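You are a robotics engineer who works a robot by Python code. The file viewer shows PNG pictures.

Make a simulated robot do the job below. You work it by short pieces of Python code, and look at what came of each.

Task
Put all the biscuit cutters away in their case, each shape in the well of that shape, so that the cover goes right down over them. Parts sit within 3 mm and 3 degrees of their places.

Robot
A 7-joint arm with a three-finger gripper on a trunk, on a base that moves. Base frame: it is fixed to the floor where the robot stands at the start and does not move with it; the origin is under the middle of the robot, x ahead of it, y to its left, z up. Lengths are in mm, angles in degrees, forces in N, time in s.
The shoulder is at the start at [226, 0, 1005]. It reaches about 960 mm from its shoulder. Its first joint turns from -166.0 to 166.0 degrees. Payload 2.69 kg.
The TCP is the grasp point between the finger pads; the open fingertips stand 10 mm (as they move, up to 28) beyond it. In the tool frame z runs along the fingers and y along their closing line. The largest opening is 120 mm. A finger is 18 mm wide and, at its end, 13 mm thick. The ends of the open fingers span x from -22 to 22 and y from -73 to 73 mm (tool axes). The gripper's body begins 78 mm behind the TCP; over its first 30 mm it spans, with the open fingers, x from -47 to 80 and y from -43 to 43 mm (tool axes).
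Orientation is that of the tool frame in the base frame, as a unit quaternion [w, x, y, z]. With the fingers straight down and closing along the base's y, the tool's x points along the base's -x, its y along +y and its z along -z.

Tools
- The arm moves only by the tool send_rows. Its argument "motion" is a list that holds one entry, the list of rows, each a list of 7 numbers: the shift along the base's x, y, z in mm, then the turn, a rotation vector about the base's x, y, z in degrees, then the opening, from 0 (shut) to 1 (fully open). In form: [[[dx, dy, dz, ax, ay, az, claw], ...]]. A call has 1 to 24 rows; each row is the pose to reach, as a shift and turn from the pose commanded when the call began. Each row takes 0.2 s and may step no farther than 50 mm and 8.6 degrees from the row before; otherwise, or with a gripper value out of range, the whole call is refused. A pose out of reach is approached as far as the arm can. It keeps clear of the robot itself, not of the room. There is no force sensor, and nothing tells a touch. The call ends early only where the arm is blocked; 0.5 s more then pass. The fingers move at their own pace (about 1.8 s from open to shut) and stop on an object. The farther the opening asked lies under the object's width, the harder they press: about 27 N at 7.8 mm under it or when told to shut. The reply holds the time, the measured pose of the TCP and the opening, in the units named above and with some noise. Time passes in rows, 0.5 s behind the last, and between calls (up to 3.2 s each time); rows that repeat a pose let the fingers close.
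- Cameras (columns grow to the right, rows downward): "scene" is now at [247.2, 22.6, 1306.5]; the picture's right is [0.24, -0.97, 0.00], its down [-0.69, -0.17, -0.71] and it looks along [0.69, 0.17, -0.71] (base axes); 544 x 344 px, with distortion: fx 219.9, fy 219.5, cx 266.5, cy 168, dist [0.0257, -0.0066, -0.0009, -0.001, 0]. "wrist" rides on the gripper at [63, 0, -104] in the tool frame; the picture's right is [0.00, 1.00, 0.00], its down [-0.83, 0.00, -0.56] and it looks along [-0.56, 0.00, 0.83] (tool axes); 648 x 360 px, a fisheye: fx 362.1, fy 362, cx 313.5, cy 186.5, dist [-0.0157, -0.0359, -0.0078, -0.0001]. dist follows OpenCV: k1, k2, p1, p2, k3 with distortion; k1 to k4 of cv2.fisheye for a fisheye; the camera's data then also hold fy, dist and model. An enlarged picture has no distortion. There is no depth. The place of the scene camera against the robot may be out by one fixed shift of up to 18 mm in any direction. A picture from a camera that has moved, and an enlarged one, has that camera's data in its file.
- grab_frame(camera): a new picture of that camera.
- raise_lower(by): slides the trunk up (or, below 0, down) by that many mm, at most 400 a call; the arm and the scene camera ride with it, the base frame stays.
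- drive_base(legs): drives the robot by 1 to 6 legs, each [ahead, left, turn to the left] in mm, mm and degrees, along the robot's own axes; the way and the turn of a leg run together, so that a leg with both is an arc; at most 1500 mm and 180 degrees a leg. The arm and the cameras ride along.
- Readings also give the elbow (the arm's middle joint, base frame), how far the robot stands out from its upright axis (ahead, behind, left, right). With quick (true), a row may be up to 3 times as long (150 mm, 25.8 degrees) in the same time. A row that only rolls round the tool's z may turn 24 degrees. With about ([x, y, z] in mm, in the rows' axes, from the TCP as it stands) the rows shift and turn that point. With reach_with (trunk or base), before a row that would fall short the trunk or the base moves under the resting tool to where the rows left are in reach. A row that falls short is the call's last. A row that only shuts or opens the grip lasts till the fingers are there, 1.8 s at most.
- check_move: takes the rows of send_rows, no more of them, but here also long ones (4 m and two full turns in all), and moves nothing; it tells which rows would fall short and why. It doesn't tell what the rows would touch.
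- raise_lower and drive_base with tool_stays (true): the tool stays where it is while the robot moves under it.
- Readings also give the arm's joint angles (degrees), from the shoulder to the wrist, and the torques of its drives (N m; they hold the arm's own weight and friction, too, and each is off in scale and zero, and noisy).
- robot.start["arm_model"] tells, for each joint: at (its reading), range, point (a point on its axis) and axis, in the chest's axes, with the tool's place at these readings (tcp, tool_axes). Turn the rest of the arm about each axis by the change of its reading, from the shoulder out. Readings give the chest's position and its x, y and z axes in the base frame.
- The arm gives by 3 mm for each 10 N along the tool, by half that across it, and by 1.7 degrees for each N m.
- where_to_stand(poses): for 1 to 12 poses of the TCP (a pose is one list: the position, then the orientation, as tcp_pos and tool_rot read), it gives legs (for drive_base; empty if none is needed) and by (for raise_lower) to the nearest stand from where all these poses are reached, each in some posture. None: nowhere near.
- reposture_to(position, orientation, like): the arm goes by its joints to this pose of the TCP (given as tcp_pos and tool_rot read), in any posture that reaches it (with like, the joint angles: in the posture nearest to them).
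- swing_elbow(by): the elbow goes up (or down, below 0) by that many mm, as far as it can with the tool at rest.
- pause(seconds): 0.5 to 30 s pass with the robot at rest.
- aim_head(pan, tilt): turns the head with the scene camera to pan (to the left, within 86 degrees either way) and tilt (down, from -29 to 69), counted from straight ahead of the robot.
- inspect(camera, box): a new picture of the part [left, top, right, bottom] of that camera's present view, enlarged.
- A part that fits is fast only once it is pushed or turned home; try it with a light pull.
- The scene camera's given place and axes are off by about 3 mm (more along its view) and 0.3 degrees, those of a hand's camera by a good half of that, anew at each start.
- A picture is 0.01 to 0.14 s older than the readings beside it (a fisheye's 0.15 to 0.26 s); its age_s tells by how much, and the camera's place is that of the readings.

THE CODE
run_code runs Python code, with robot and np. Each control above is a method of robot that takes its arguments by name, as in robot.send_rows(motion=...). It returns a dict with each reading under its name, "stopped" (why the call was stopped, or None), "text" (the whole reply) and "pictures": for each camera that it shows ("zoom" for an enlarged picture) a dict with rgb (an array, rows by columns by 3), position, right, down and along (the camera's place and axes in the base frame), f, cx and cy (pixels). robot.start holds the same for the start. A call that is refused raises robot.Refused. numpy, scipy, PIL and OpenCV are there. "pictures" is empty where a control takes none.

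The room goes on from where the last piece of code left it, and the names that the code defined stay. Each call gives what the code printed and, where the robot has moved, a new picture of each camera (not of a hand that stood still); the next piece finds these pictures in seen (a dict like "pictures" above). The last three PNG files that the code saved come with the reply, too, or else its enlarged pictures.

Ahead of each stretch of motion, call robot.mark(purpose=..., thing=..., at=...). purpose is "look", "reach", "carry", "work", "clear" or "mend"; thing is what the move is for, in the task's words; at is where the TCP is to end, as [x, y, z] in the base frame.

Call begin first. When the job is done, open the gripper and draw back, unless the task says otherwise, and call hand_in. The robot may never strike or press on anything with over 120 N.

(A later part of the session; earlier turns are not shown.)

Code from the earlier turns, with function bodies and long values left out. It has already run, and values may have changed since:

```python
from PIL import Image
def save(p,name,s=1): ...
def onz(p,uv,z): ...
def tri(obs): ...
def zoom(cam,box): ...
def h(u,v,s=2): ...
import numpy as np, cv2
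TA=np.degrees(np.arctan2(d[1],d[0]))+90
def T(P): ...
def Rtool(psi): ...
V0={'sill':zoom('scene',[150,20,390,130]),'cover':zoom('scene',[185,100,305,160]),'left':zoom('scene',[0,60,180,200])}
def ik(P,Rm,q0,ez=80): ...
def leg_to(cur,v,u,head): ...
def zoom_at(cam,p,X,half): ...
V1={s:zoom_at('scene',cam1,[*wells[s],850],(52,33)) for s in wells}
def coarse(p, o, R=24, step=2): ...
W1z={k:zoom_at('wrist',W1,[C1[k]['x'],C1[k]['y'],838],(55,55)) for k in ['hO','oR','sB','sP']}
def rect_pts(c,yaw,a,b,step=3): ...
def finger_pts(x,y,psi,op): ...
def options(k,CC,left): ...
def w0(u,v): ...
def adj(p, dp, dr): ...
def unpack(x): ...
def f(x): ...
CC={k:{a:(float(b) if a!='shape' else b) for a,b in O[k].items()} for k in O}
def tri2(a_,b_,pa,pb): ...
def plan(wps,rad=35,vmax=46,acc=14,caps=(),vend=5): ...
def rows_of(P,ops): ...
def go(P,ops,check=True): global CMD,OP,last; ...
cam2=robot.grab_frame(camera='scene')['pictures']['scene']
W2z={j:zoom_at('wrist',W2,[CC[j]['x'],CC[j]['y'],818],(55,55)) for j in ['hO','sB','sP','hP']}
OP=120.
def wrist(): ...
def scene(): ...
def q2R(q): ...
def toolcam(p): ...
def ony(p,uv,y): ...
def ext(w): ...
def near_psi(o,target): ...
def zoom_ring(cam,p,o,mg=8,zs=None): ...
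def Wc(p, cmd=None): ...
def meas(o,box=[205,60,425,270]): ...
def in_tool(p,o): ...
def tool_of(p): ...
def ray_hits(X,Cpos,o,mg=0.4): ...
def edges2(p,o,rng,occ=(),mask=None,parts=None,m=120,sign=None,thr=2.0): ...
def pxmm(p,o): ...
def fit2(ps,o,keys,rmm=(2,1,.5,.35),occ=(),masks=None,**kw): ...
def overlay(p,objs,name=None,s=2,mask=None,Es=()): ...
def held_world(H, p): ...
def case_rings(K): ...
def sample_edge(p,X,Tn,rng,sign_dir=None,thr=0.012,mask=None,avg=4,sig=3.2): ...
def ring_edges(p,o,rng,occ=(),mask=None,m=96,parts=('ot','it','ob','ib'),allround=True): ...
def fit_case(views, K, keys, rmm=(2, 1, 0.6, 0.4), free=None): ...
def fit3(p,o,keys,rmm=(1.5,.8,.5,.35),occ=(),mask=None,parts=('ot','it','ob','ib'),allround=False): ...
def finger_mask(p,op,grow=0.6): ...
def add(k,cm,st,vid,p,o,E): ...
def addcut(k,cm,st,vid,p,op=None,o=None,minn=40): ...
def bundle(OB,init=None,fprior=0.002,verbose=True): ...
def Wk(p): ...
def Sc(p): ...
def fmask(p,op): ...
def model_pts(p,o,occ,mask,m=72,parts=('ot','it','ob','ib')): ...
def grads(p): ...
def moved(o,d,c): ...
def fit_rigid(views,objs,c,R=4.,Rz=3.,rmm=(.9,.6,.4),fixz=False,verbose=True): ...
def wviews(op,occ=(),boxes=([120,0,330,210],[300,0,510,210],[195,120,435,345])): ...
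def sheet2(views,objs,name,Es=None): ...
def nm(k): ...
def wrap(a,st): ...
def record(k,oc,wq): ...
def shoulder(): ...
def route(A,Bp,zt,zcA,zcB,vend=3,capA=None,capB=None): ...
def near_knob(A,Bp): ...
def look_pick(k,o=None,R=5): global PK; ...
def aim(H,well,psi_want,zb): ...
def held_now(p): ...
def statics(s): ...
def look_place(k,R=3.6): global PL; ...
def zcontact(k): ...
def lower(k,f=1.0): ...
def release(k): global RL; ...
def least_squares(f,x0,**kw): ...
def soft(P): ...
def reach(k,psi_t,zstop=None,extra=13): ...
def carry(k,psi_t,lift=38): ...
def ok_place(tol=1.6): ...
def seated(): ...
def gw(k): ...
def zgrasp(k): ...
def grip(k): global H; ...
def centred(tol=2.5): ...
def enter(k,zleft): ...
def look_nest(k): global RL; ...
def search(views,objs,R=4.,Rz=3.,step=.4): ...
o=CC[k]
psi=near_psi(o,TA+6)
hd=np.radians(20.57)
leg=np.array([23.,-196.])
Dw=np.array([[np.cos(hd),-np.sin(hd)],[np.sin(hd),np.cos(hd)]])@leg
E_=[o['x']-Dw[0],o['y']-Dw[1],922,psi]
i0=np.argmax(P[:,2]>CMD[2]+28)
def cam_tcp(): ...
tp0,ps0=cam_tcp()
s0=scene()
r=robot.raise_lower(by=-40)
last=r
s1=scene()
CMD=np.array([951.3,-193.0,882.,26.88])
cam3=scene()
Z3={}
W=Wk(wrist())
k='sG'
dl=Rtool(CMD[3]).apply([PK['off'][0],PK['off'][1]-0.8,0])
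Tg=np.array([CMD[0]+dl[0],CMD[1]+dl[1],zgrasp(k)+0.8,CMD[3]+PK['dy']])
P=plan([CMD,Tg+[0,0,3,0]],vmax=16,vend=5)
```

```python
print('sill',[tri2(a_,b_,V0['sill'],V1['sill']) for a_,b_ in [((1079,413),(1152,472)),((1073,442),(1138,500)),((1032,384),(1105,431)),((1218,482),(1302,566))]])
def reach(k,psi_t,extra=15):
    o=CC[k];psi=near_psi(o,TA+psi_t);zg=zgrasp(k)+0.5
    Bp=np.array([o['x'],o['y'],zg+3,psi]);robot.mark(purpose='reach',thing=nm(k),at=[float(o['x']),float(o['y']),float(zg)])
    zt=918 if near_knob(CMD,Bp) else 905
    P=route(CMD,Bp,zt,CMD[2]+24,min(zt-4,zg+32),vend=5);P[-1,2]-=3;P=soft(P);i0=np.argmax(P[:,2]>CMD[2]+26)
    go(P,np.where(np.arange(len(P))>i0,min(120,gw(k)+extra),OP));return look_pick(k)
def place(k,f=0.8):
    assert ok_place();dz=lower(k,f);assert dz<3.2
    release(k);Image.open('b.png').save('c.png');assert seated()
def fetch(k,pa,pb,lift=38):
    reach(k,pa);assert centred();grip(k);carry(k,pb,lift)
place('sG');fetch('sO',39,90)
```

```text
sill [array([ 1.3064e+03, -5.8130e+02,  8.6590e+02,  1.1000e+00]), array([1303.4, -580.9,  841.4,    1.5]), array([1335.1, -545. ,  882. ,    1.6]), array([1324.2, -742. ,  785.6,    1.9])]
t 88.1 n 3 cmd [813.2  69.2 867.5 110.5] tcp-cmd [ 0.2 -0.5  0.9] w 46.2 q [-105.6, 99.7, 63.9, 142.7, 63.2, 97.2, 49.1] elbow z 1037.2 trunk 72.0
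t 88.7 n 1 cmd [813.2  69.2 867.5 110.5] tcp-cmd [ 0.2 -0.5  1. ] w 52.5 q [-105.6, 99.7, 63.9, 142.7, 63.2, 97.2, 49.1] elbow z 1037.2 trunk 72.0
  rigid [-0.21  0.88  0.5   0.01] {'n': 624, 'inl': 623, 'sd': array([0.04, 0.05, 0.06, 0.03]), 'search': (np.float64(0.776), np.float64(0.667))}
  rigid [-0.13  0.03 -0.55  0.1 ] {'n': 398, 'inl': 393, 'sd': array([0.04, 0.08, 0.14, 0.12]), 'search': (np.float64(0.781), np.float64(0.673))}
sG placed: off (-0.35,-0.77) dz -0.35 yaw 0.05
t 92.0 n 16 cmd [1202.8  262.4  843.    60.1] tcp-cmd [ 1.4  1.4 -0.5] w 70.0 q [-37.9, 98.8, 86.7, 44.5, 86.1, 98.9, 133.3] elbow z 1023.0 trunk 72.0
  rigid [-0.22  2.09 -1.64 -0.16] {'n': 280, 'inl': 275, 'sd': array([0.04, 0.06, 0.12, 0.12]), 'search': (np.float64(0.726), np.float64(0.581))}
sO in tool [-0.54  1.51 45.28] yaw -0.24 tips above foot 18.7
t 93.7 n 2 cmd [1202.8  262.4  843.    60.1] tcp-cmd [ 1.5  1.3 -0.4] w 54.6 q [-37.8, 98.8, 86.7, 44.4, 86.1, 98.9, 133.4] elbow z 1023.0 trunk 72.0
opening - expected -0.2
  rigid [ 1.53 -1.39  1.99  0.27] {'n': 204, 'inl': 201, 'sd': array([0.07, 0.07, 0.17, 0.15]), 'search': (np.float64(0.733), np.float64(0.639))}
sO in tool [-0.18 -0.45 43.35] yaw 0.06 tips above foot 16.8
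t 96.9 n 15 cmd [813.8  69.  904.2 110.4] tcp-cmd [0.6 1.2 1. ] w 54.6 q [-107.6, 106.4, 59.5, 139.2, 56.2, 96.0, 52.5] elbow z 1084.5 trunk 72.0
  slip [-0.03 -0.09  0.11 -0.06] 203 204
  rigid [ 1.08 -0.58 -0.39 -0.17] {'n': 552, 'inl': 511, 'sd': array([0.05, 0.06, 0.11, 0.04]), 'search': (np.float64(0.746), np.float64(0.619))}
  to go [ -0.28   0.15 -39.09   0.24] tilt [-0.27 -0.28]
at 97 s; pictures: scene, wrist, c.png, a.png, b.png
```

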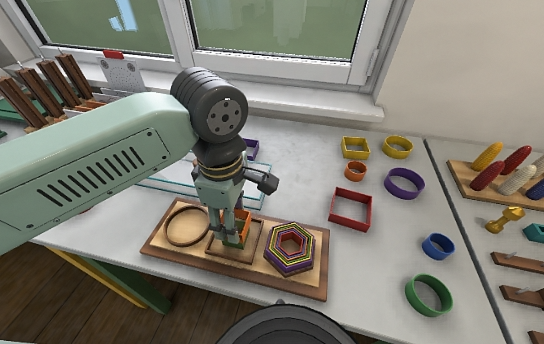

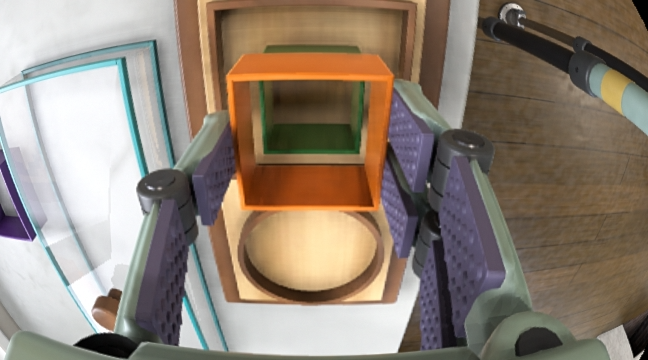

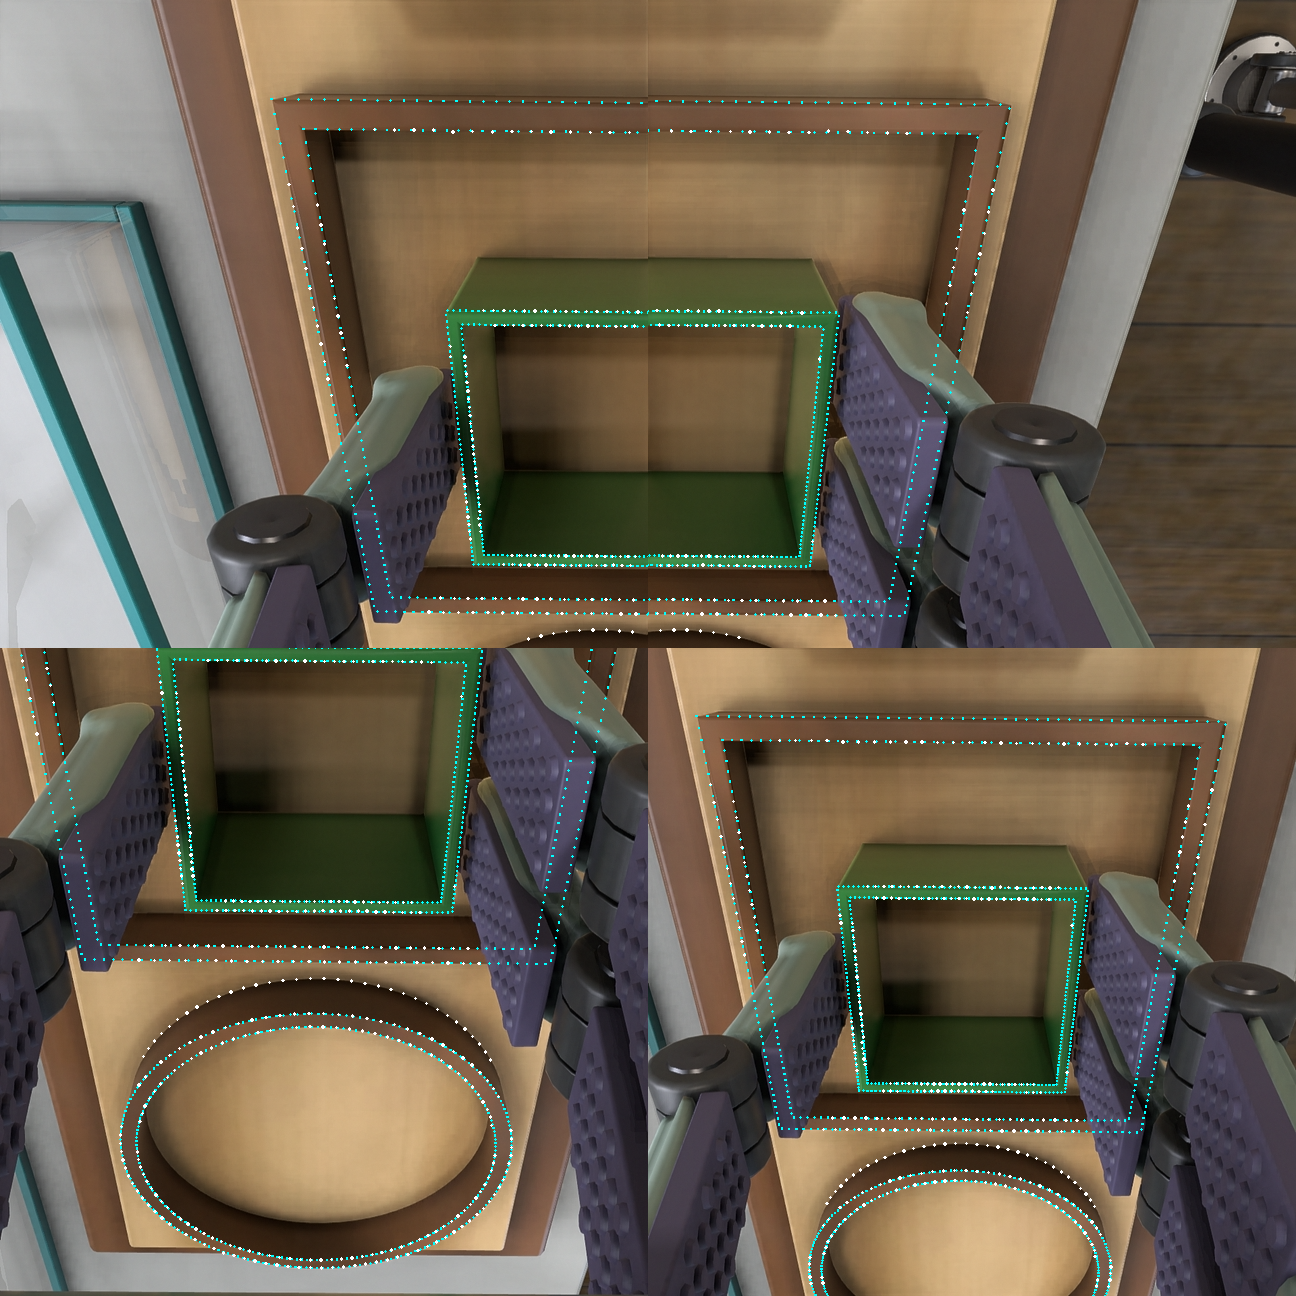

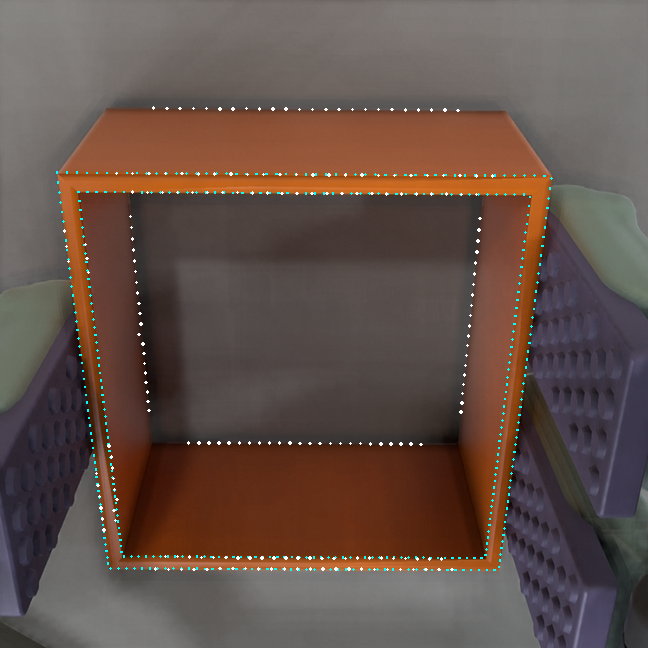

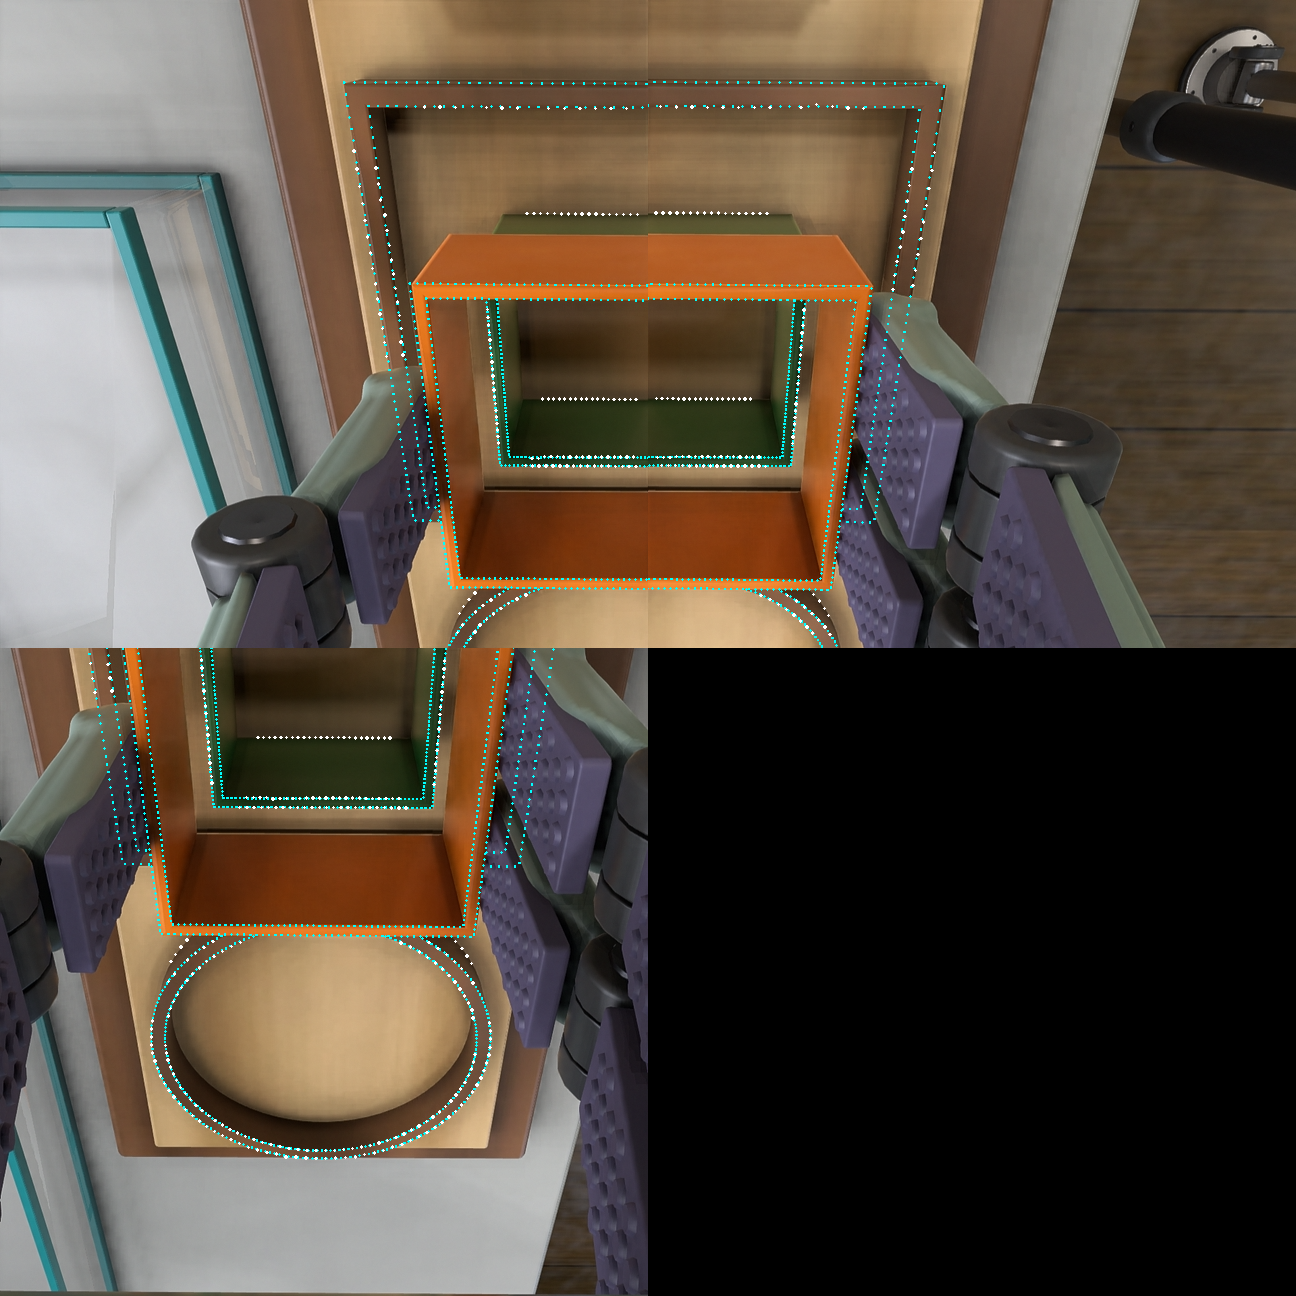

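```python
ob=[(Wk(W1z['case']),h(1158,1162)),(Wk(W2z['sP']),(469,101)),(Wk(W2z['case']),(557,603)),(Sc(V0['cover']),h(645,283,2.5)),(Sc(V1['cover']),h(640,304,2.5))]
X,e=tri(ob);print(X.round(1),T(X).round(1),np.round(e,1))
kz=Wk(zoom('wrist',[70,265,160,350]));save(kz,'a.png',1)
print(T(onz(Sc(cam2),[(168,163),(180,148),(198,112)],815)).round(0))
```

```text
[908.  269.4 870.5] [[944.6 -69.8]] [1.8 0.4 0.8 2.  2.2]
[[ 985.  284.]
 [1063.  284.]
 [1298.  329.]]
at 97 s; pictures: a.png
```

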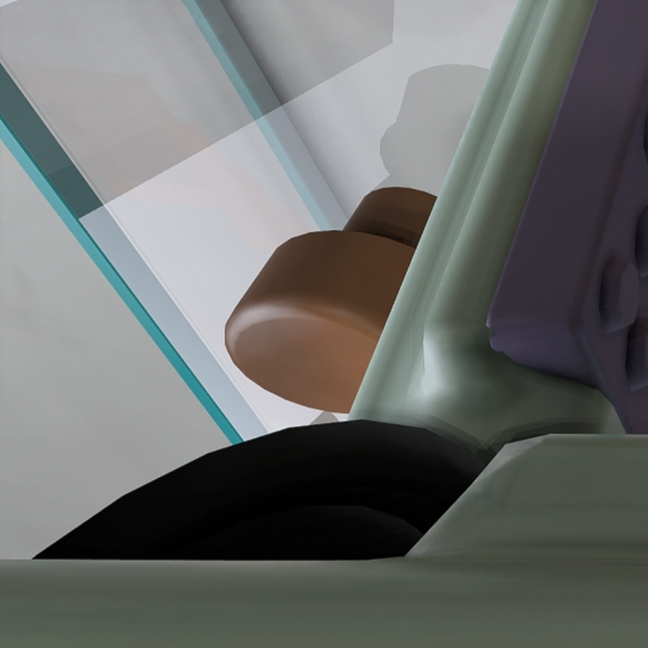

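```python
KNOB=X[:2].copy()
place('sO');fetch('sB',74,90,lift=40)
```

```text
t 98.4 n 6 cmd [813.5  69.1 866.6 110.6] tcp-cmd [1.6 0.9 0. ] w 54.6 q [-107.5, 104.3, 65.2, 142.4, 61.7, 93.0, 51.1] elbow z 1065.5 trunk 72.0
t 99.0 n 1 cmd [813.5  69.1 866.6 110.6] tcp-cmd [ 1.6  0.8 -0.1] w 60.4 q [-107.5, 104.3, 65.2, 142.5, 61.8, 93.0, 51.0] elbow z 1065.5 trunk 72.0
  rigid [-0.87  1.02  0.55  0.06] {'n': 1335, 'inl': 1290, 'sd': array([0.03, 0.04, 0.07, 0.03]), 'search': (np.float64(0.758), np.float64(0.691))}
  rigid [-0.2  -0.27 -0.23 -0.11] {'n': 450, 'inl': 447, 'sd': array([0.04, 0.05, 0.09, 0.1 ]), 'search': (np.float64(0.838), np.float64(0.746))}
sO placed: off (0.53,-0.40) dz -0.03 yaw 0.21
t 102.7 n 17 cmd [841.9 525.2 842.   95.2] tcp-cmd [0.4 1.1 0.4] w 78.3 q [-73.6, 98.9, 86.9, 40.0, 86.6, 98.7, 138.4] elbow z 1020.7 trunk 72.0
  rigid [-0.43 -0.66  0.91 -0.  ] {'n': 284, 'inl': 284, 'sd': array([0.04, 0.05, 0.1 , 0.1 ]), 'search': (np.float64(0.75), np.float64(0.616))}
sB in tool [ 0.63  1.52 42.2 ] yaw -0.1 tips above foot 16.8
t 104.4 n 2 cmd [841.9 525.2 842.   95.2] tcp-cmd [0.5 1.  0.6] w 62.8 q [-73.6, 98.9, 86.9, 39.9, 86.6, 98.8, 138.4] elbow z 1020.7 trunk 72.0
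opening - expected -0.4
  rigid [1.88 0.04 0.53 0.07] {'n': 212, 'inl': 212, 'sd': array([0.05, 0.05, 0.12, 0.11]), 'search': (np.float64(0.768), np.float64(0.64))}
sB in tool [ 0.76 -0.33 41.78] yaw -0.02 tips above foot 16.4
t 108.1 n 16 cmd [813.5  70.  902.6 110.5] tcp-cmd [ 2.   0.4 -0.7] w 62.8 q [-109.6, 109.4, 60.7, 139.4, 55.4, 92.6, 54.3] elbow z 1098.2 trunk 72.0
  slip [0.04 0.   0.15 0.02] 208 212
  rigid [ 0.38  1.11 -0.92 -0.02] {'n': 706, 'inl': 657, 'sd': array([0.03, 0.05, 0.11, 0.07]), 'search': (np.float64(0.735), np.float64(0.655))}
  to go [ -0.69   0.53 -38.51   0.09] tilt [ 0.02 -0.07]
at 108 s; pictures: scene, wrist, c.png, a.png, b.png
```

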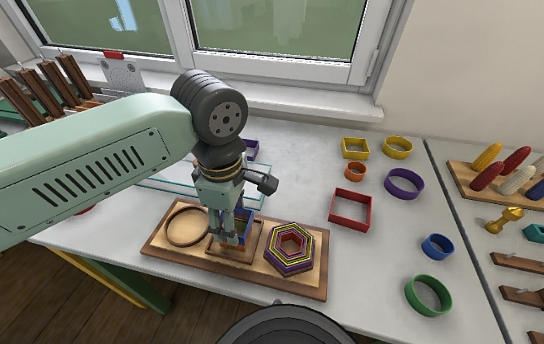

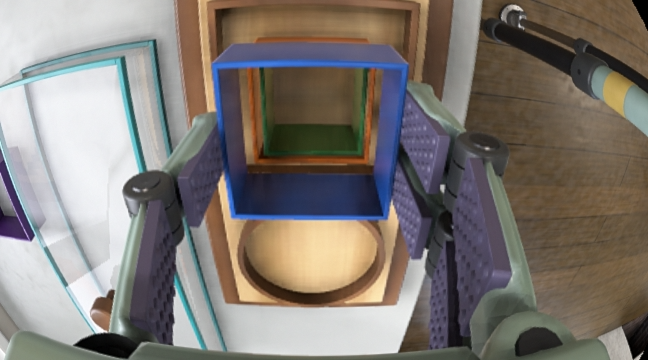

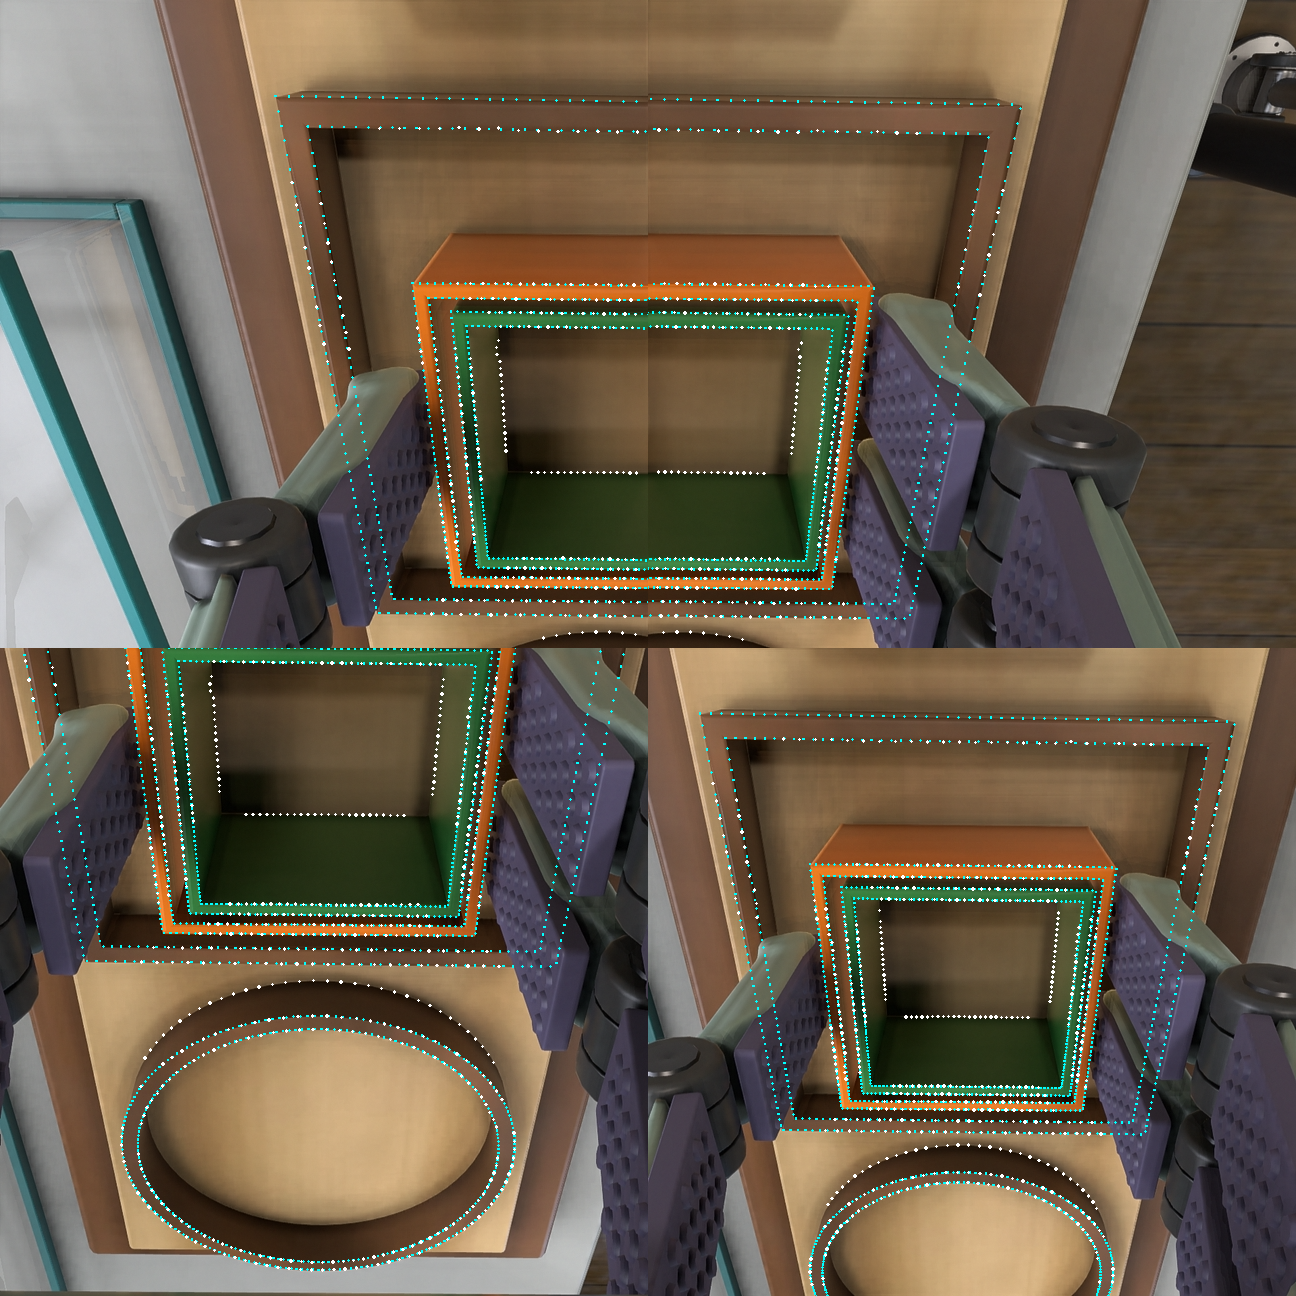

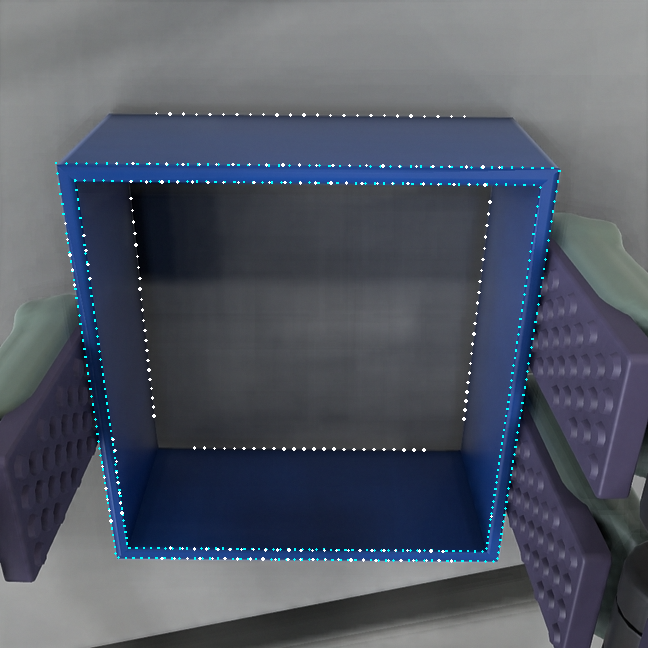

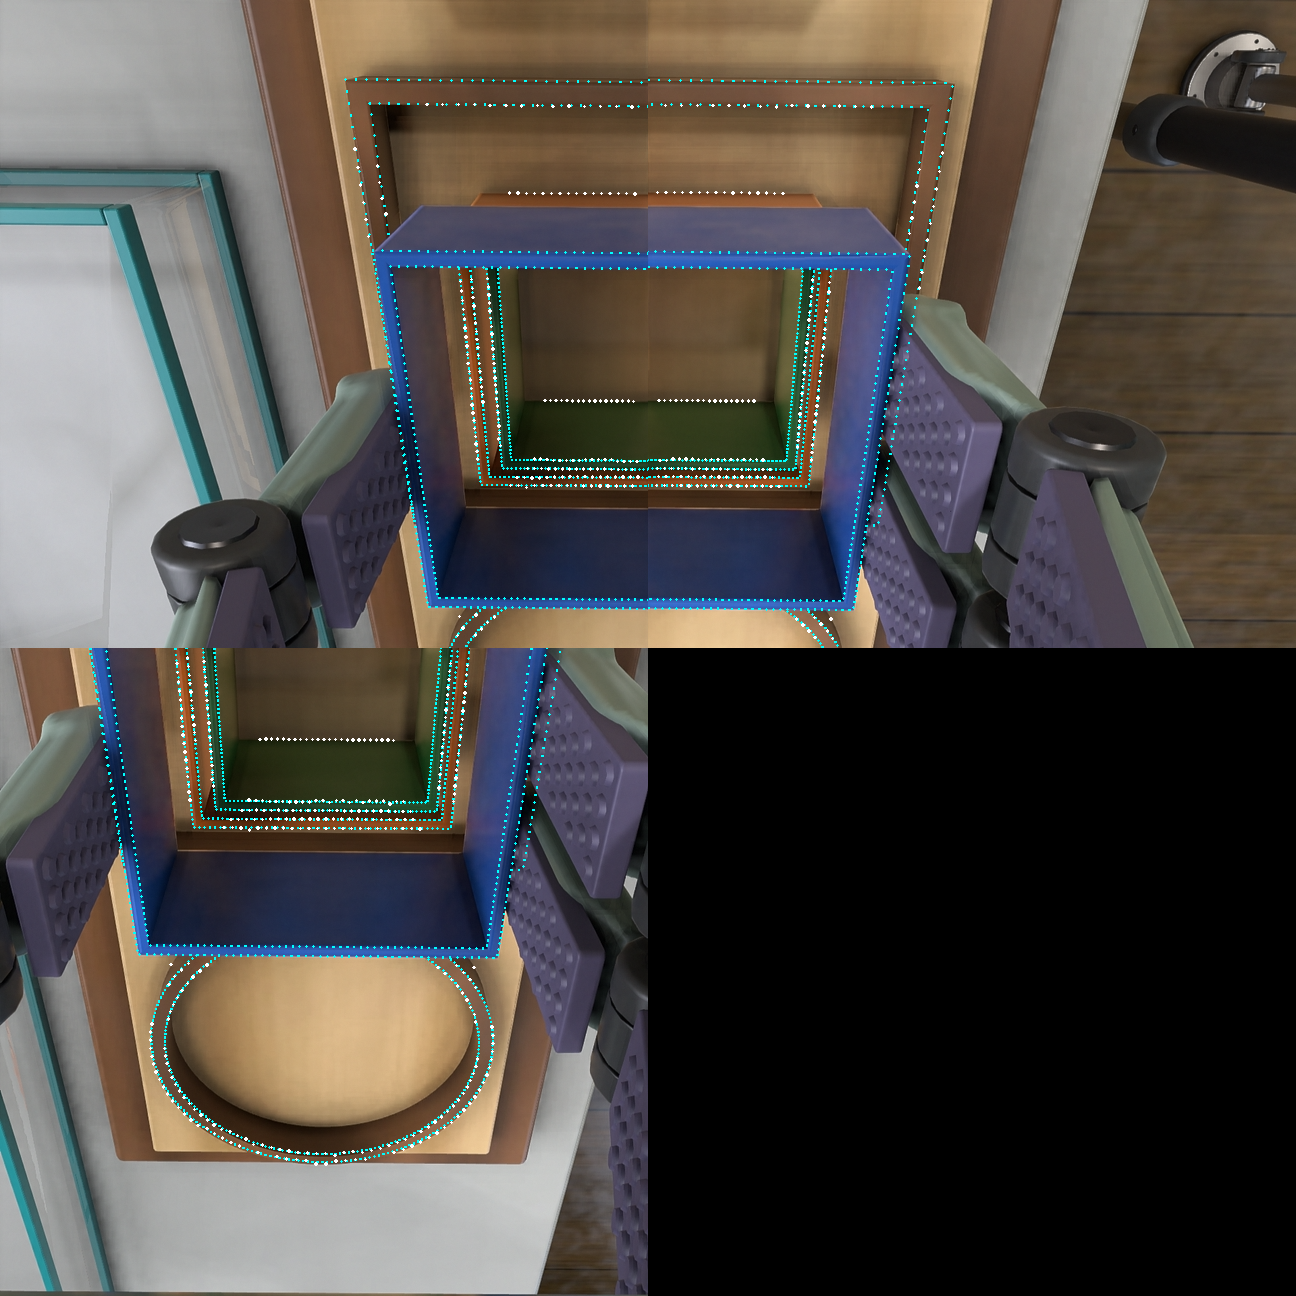

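```python
def near_knob(A,Bp):
    L=np.array(A[:2])+(np.array(Bp[:2])-A[:2])*np.linspace(0,1,60)[:,None];return np.linalg.norm(L-KNOB,axis=1).min()<120
place('sB',1.0);fetch('sY',97,90)
```

```text
t 109.6 n 6 cmd [812.8  70.5 865.  110.6] tcp-cmd [0.7 0.3 0.8] w 62.8 q [-109.6, 108.1, 66.5, 142.6, 60.7, 89.0, 53.6] elbow z 1091.3 trunk 72.0
t 110.2 n 1 cmd [812.8  70.5 865.  110.6] tcp-cmd [0.6 0.5 0.8] w 68.9 q [-109.7, 108.1, 66.5, 142.6, 60.7, 89.0, 53.7] elbow z 1091.3 trunk 72.0
  rigid [ 0.46  1.36 -0.77 -0.02] {'n': 1800, 'inl': 1733, 'sd': array([0.02, 0.03, 0.05, 0.03]), 'search': (np.float64(0.791), np.float64(0.677))}
  rigid [-0.01 -0.01  0.24 -0.01] {'n': 450, 'inl': 450, 'sd': array([0.04, 0.05, 0.08, 0.09]), 'search': (np.float64(0.84), np.float64(0.725))}
sB placed: off (0.16,0.36) dz 0.44 yaw 0.01
t 113.8 n 17 cmd [1266.7  -43.4  840.6  118.3] tcp-cmd [0.9 1.3 0.3] w 86.8 q [-23.5, 104.4, 92.9, 69.3, 75.4, 92.3, 36.7] elbow z 1052.0 trunk 72.0
  rigid [ 0.18  2.49  0.45 -0.1 ] {'n': 286, 'inl': 281, 'sd': array([0.04, 0.05, 0.12, 0.11]), 'search': (np.float64(0.741), np.float64(0.604))}
sY in tool [-2.250e+00  1.000e-02  4.134e+01] yaw 0.05 tips above foot 17.5
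t 115.2 n 2 cmd [1266.7  -43.4  840.6  118.3] tcp-cmd [0.9 1.2 0.3] w 71.1 q [-23.4, 104.4, 92.9, 69.3, 75.4, 92.3, 36.7] elbow z 1052.0 trunk 72.0
opening - expected -0.4
  rigid [ 0.38  0.14  0.78 -0.02] {'n': 222, 'inl': 221, 'sd': array([0.05, 0.06, 0.17, 0.12]), 'search': (np.float64(0.741), np.float64(0.617))}
sY in tool [-2.3  -0.43 40.55] yaw 0.04 tips above foot 16.7
t 118.6 n 16 cmd [814.5  67.  901.4 110.4] tcp-cmd [ 0.9 -0.1  0.7] w 71.1 q [-105.5, 103.4, 59.1, 139.6, 57.4, 98.5, 50.0] elbow z 1066.6 trunk 72.0
  slip [ 0.06 -0.1   0.04 -0.01] 217 221
  rigid [-0.27  0.49 -0.7   0.04] {'n': 1086, 'inl': 980, 'sd': array([0.03, 0.05, 0.09, 0.05]), 'search': (np.float64(0.8), np.float64(0.733))}
  to go [ -0.77   0.76 -39.67   0.09] tilt [0.03 0.07]
at 119 s; pictures: scene, wrist, c.png, a.png, b.png
```

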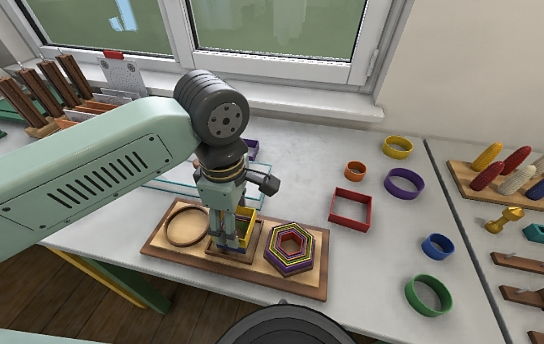

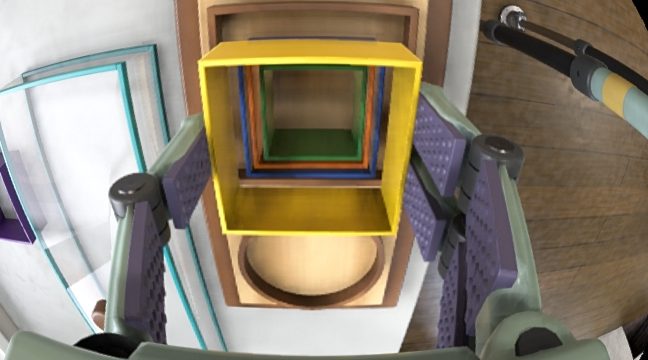

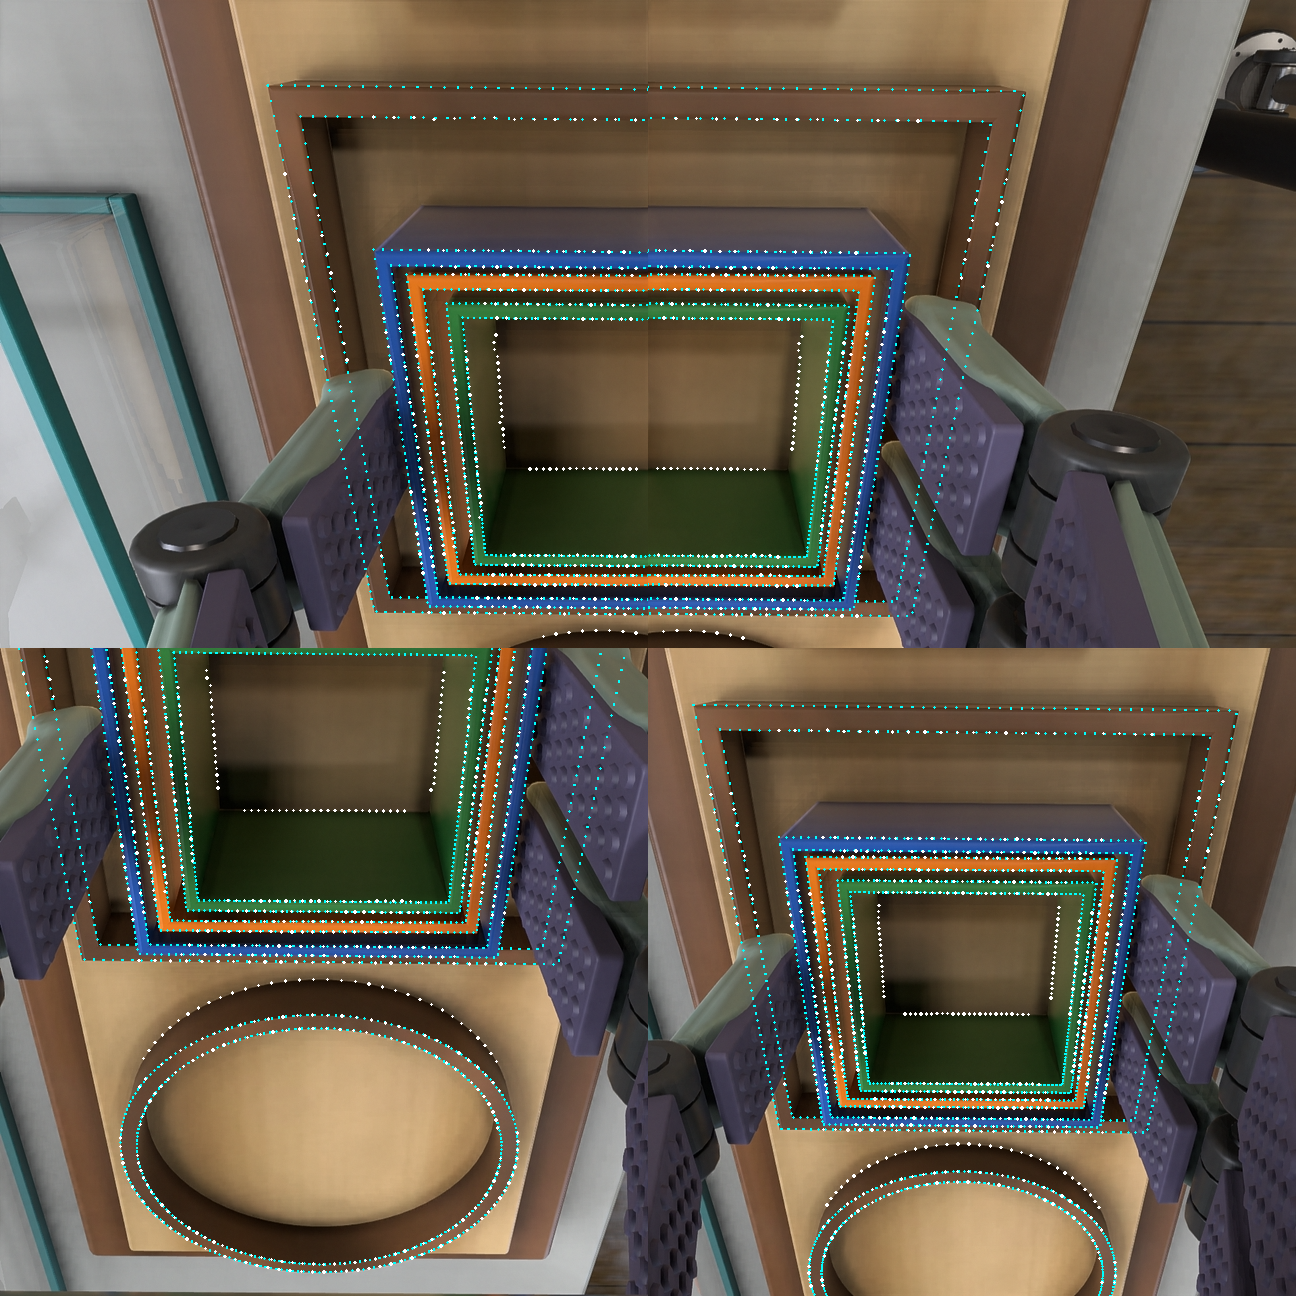

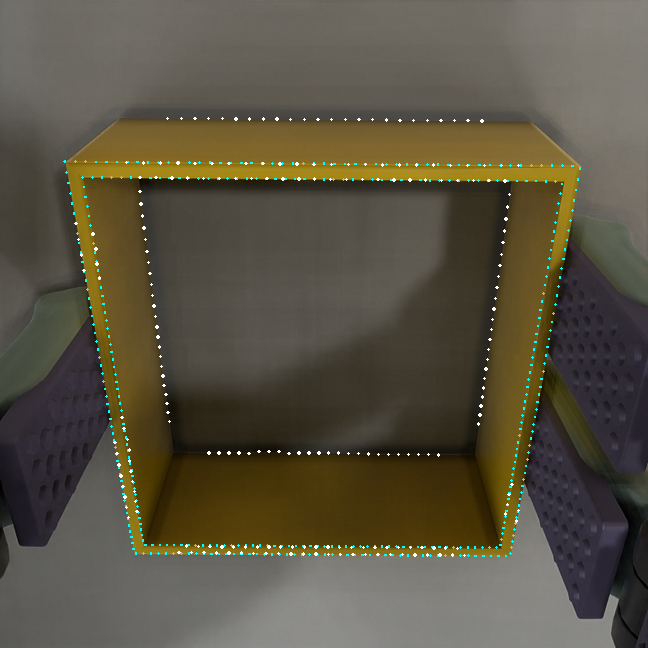

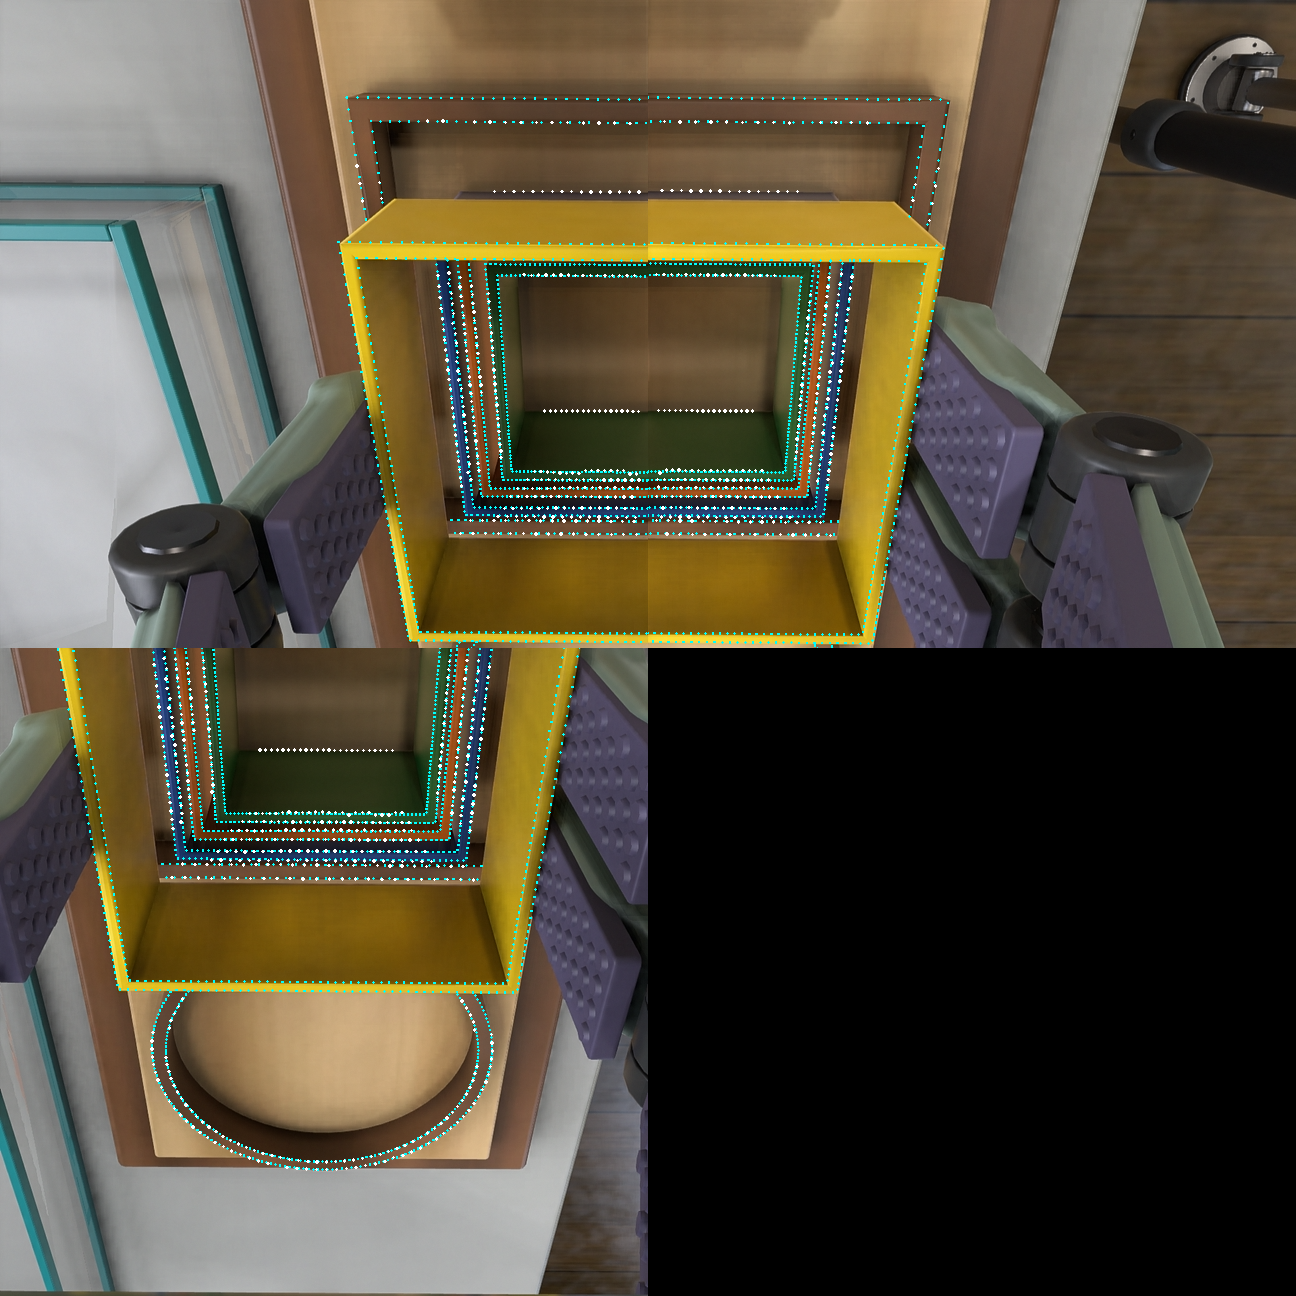

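```python
place('sY',1.0);fetch('sP',181,90,lift=50)
```

```text
t 120.3 n 6 cmd [813.7  67.8 863.8 110.5] tcp-cmd [0.5 0.5 0. ] w 71.1 q [-105.8, 100.7, 64.7, 142.9, 63.2, 95.9, 49.3] elbow z 1045.1 trunk 72.0
t 120.8 n 1 cmd [813.7  67.8 863.8 110.5] tcp-cmd [ 0.4  0.5 -0.4] w 77.0 q [-105.8, 100.7, 64.7, 143.0, 63.3, 95.9, 49.3] elbow z 1045.1 trunk 72.0
  rigid [ 0.13 -0.08  0.07 -0.08] {'n': 2310, 'inl': 2140, 'sd': array([0.02, 0.02, 0.04, 0.03]), 'search': (np.float64(0.805), np.float64(0.713))}
  rigid [-0.   -0.05  0.15 -0.01] {'n': 352, 'inl': 352, 'sd': array([0.03, 0.04, 0.07, 0.07]), 'search': (np.float64(0.886), np.float64(0.74))}
sY placed: off (0.16,-0.31) dz 0.35 yaw -0.06
t 124.7 n 18 cmd [1060.5  244.1  839.   201.5] tcp-cmd [ 0.6  0.2 -0.4] w 94.4 q [-66.8, 108.9, 93.5, 86.7, 70.9, 87.8, -20.0] elbow z 1076.7 trunk 72.0
  rigid [-1.    1.25  1.35 -0.04] {'n': 287, 'inl': 284, 'sd': array([0.05, 0.04, 0.1 , 0.09]), 'search': (np.float64(0.736), np.float64(0.623))}
sP in tool [-1.86 -1.23 39.06] yaw -0.15 tips above foot 17.1
t 126.1 n 2 cmd [1060.5  244.1  839.   201.5] tcp-cmd [ 0.7  0.2 -0.3] w 79.6 q [-66.8, 108.9, 93.5, 86.7, 70.9, 87.8, -20.0] elbow z 1079.2 trunk 72.0
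opening - expected -0.2
  rigid [ 0.35 -0.71 -0.05  0.17] {'n': 229, 'inl': 221, 'sd': array([0.06, 0.06, 0.11, 0.1 ]), 'search': (np.float64(0.71), np.float64(0.586))}
sP in tool [-1.84 -0.43 39.2 ] yaw 0.02 tips above foot 17.2
t 129.7 n 17 cmd [814.4  67.5 900.  110.4] tcp-cmd [ 0.3  0.5 -0. ] w 79.6 q [-105.5, 103.3, 59.1, 139.8, 57.6, 98.5, 49.6] elbow z 1064.1 trunk 72.0
  slip [-0.13  0.04  0.03 -0.03] 227 229
  rigid [ 0.   -0.56  0.18  0.04] {'n': 1380, 'inl': 1306, 'sd': array([0.03, 0.04, 0.08, 0.04]), 'search': (np.float64(0.822), np.float64(0.775))}
  to go [ -0.41   0.16 -38.68  -0.18] tilt [-0.02  0.02]
at 130 s; pictures: scene, wrist, c.png, a.png, b.png
```

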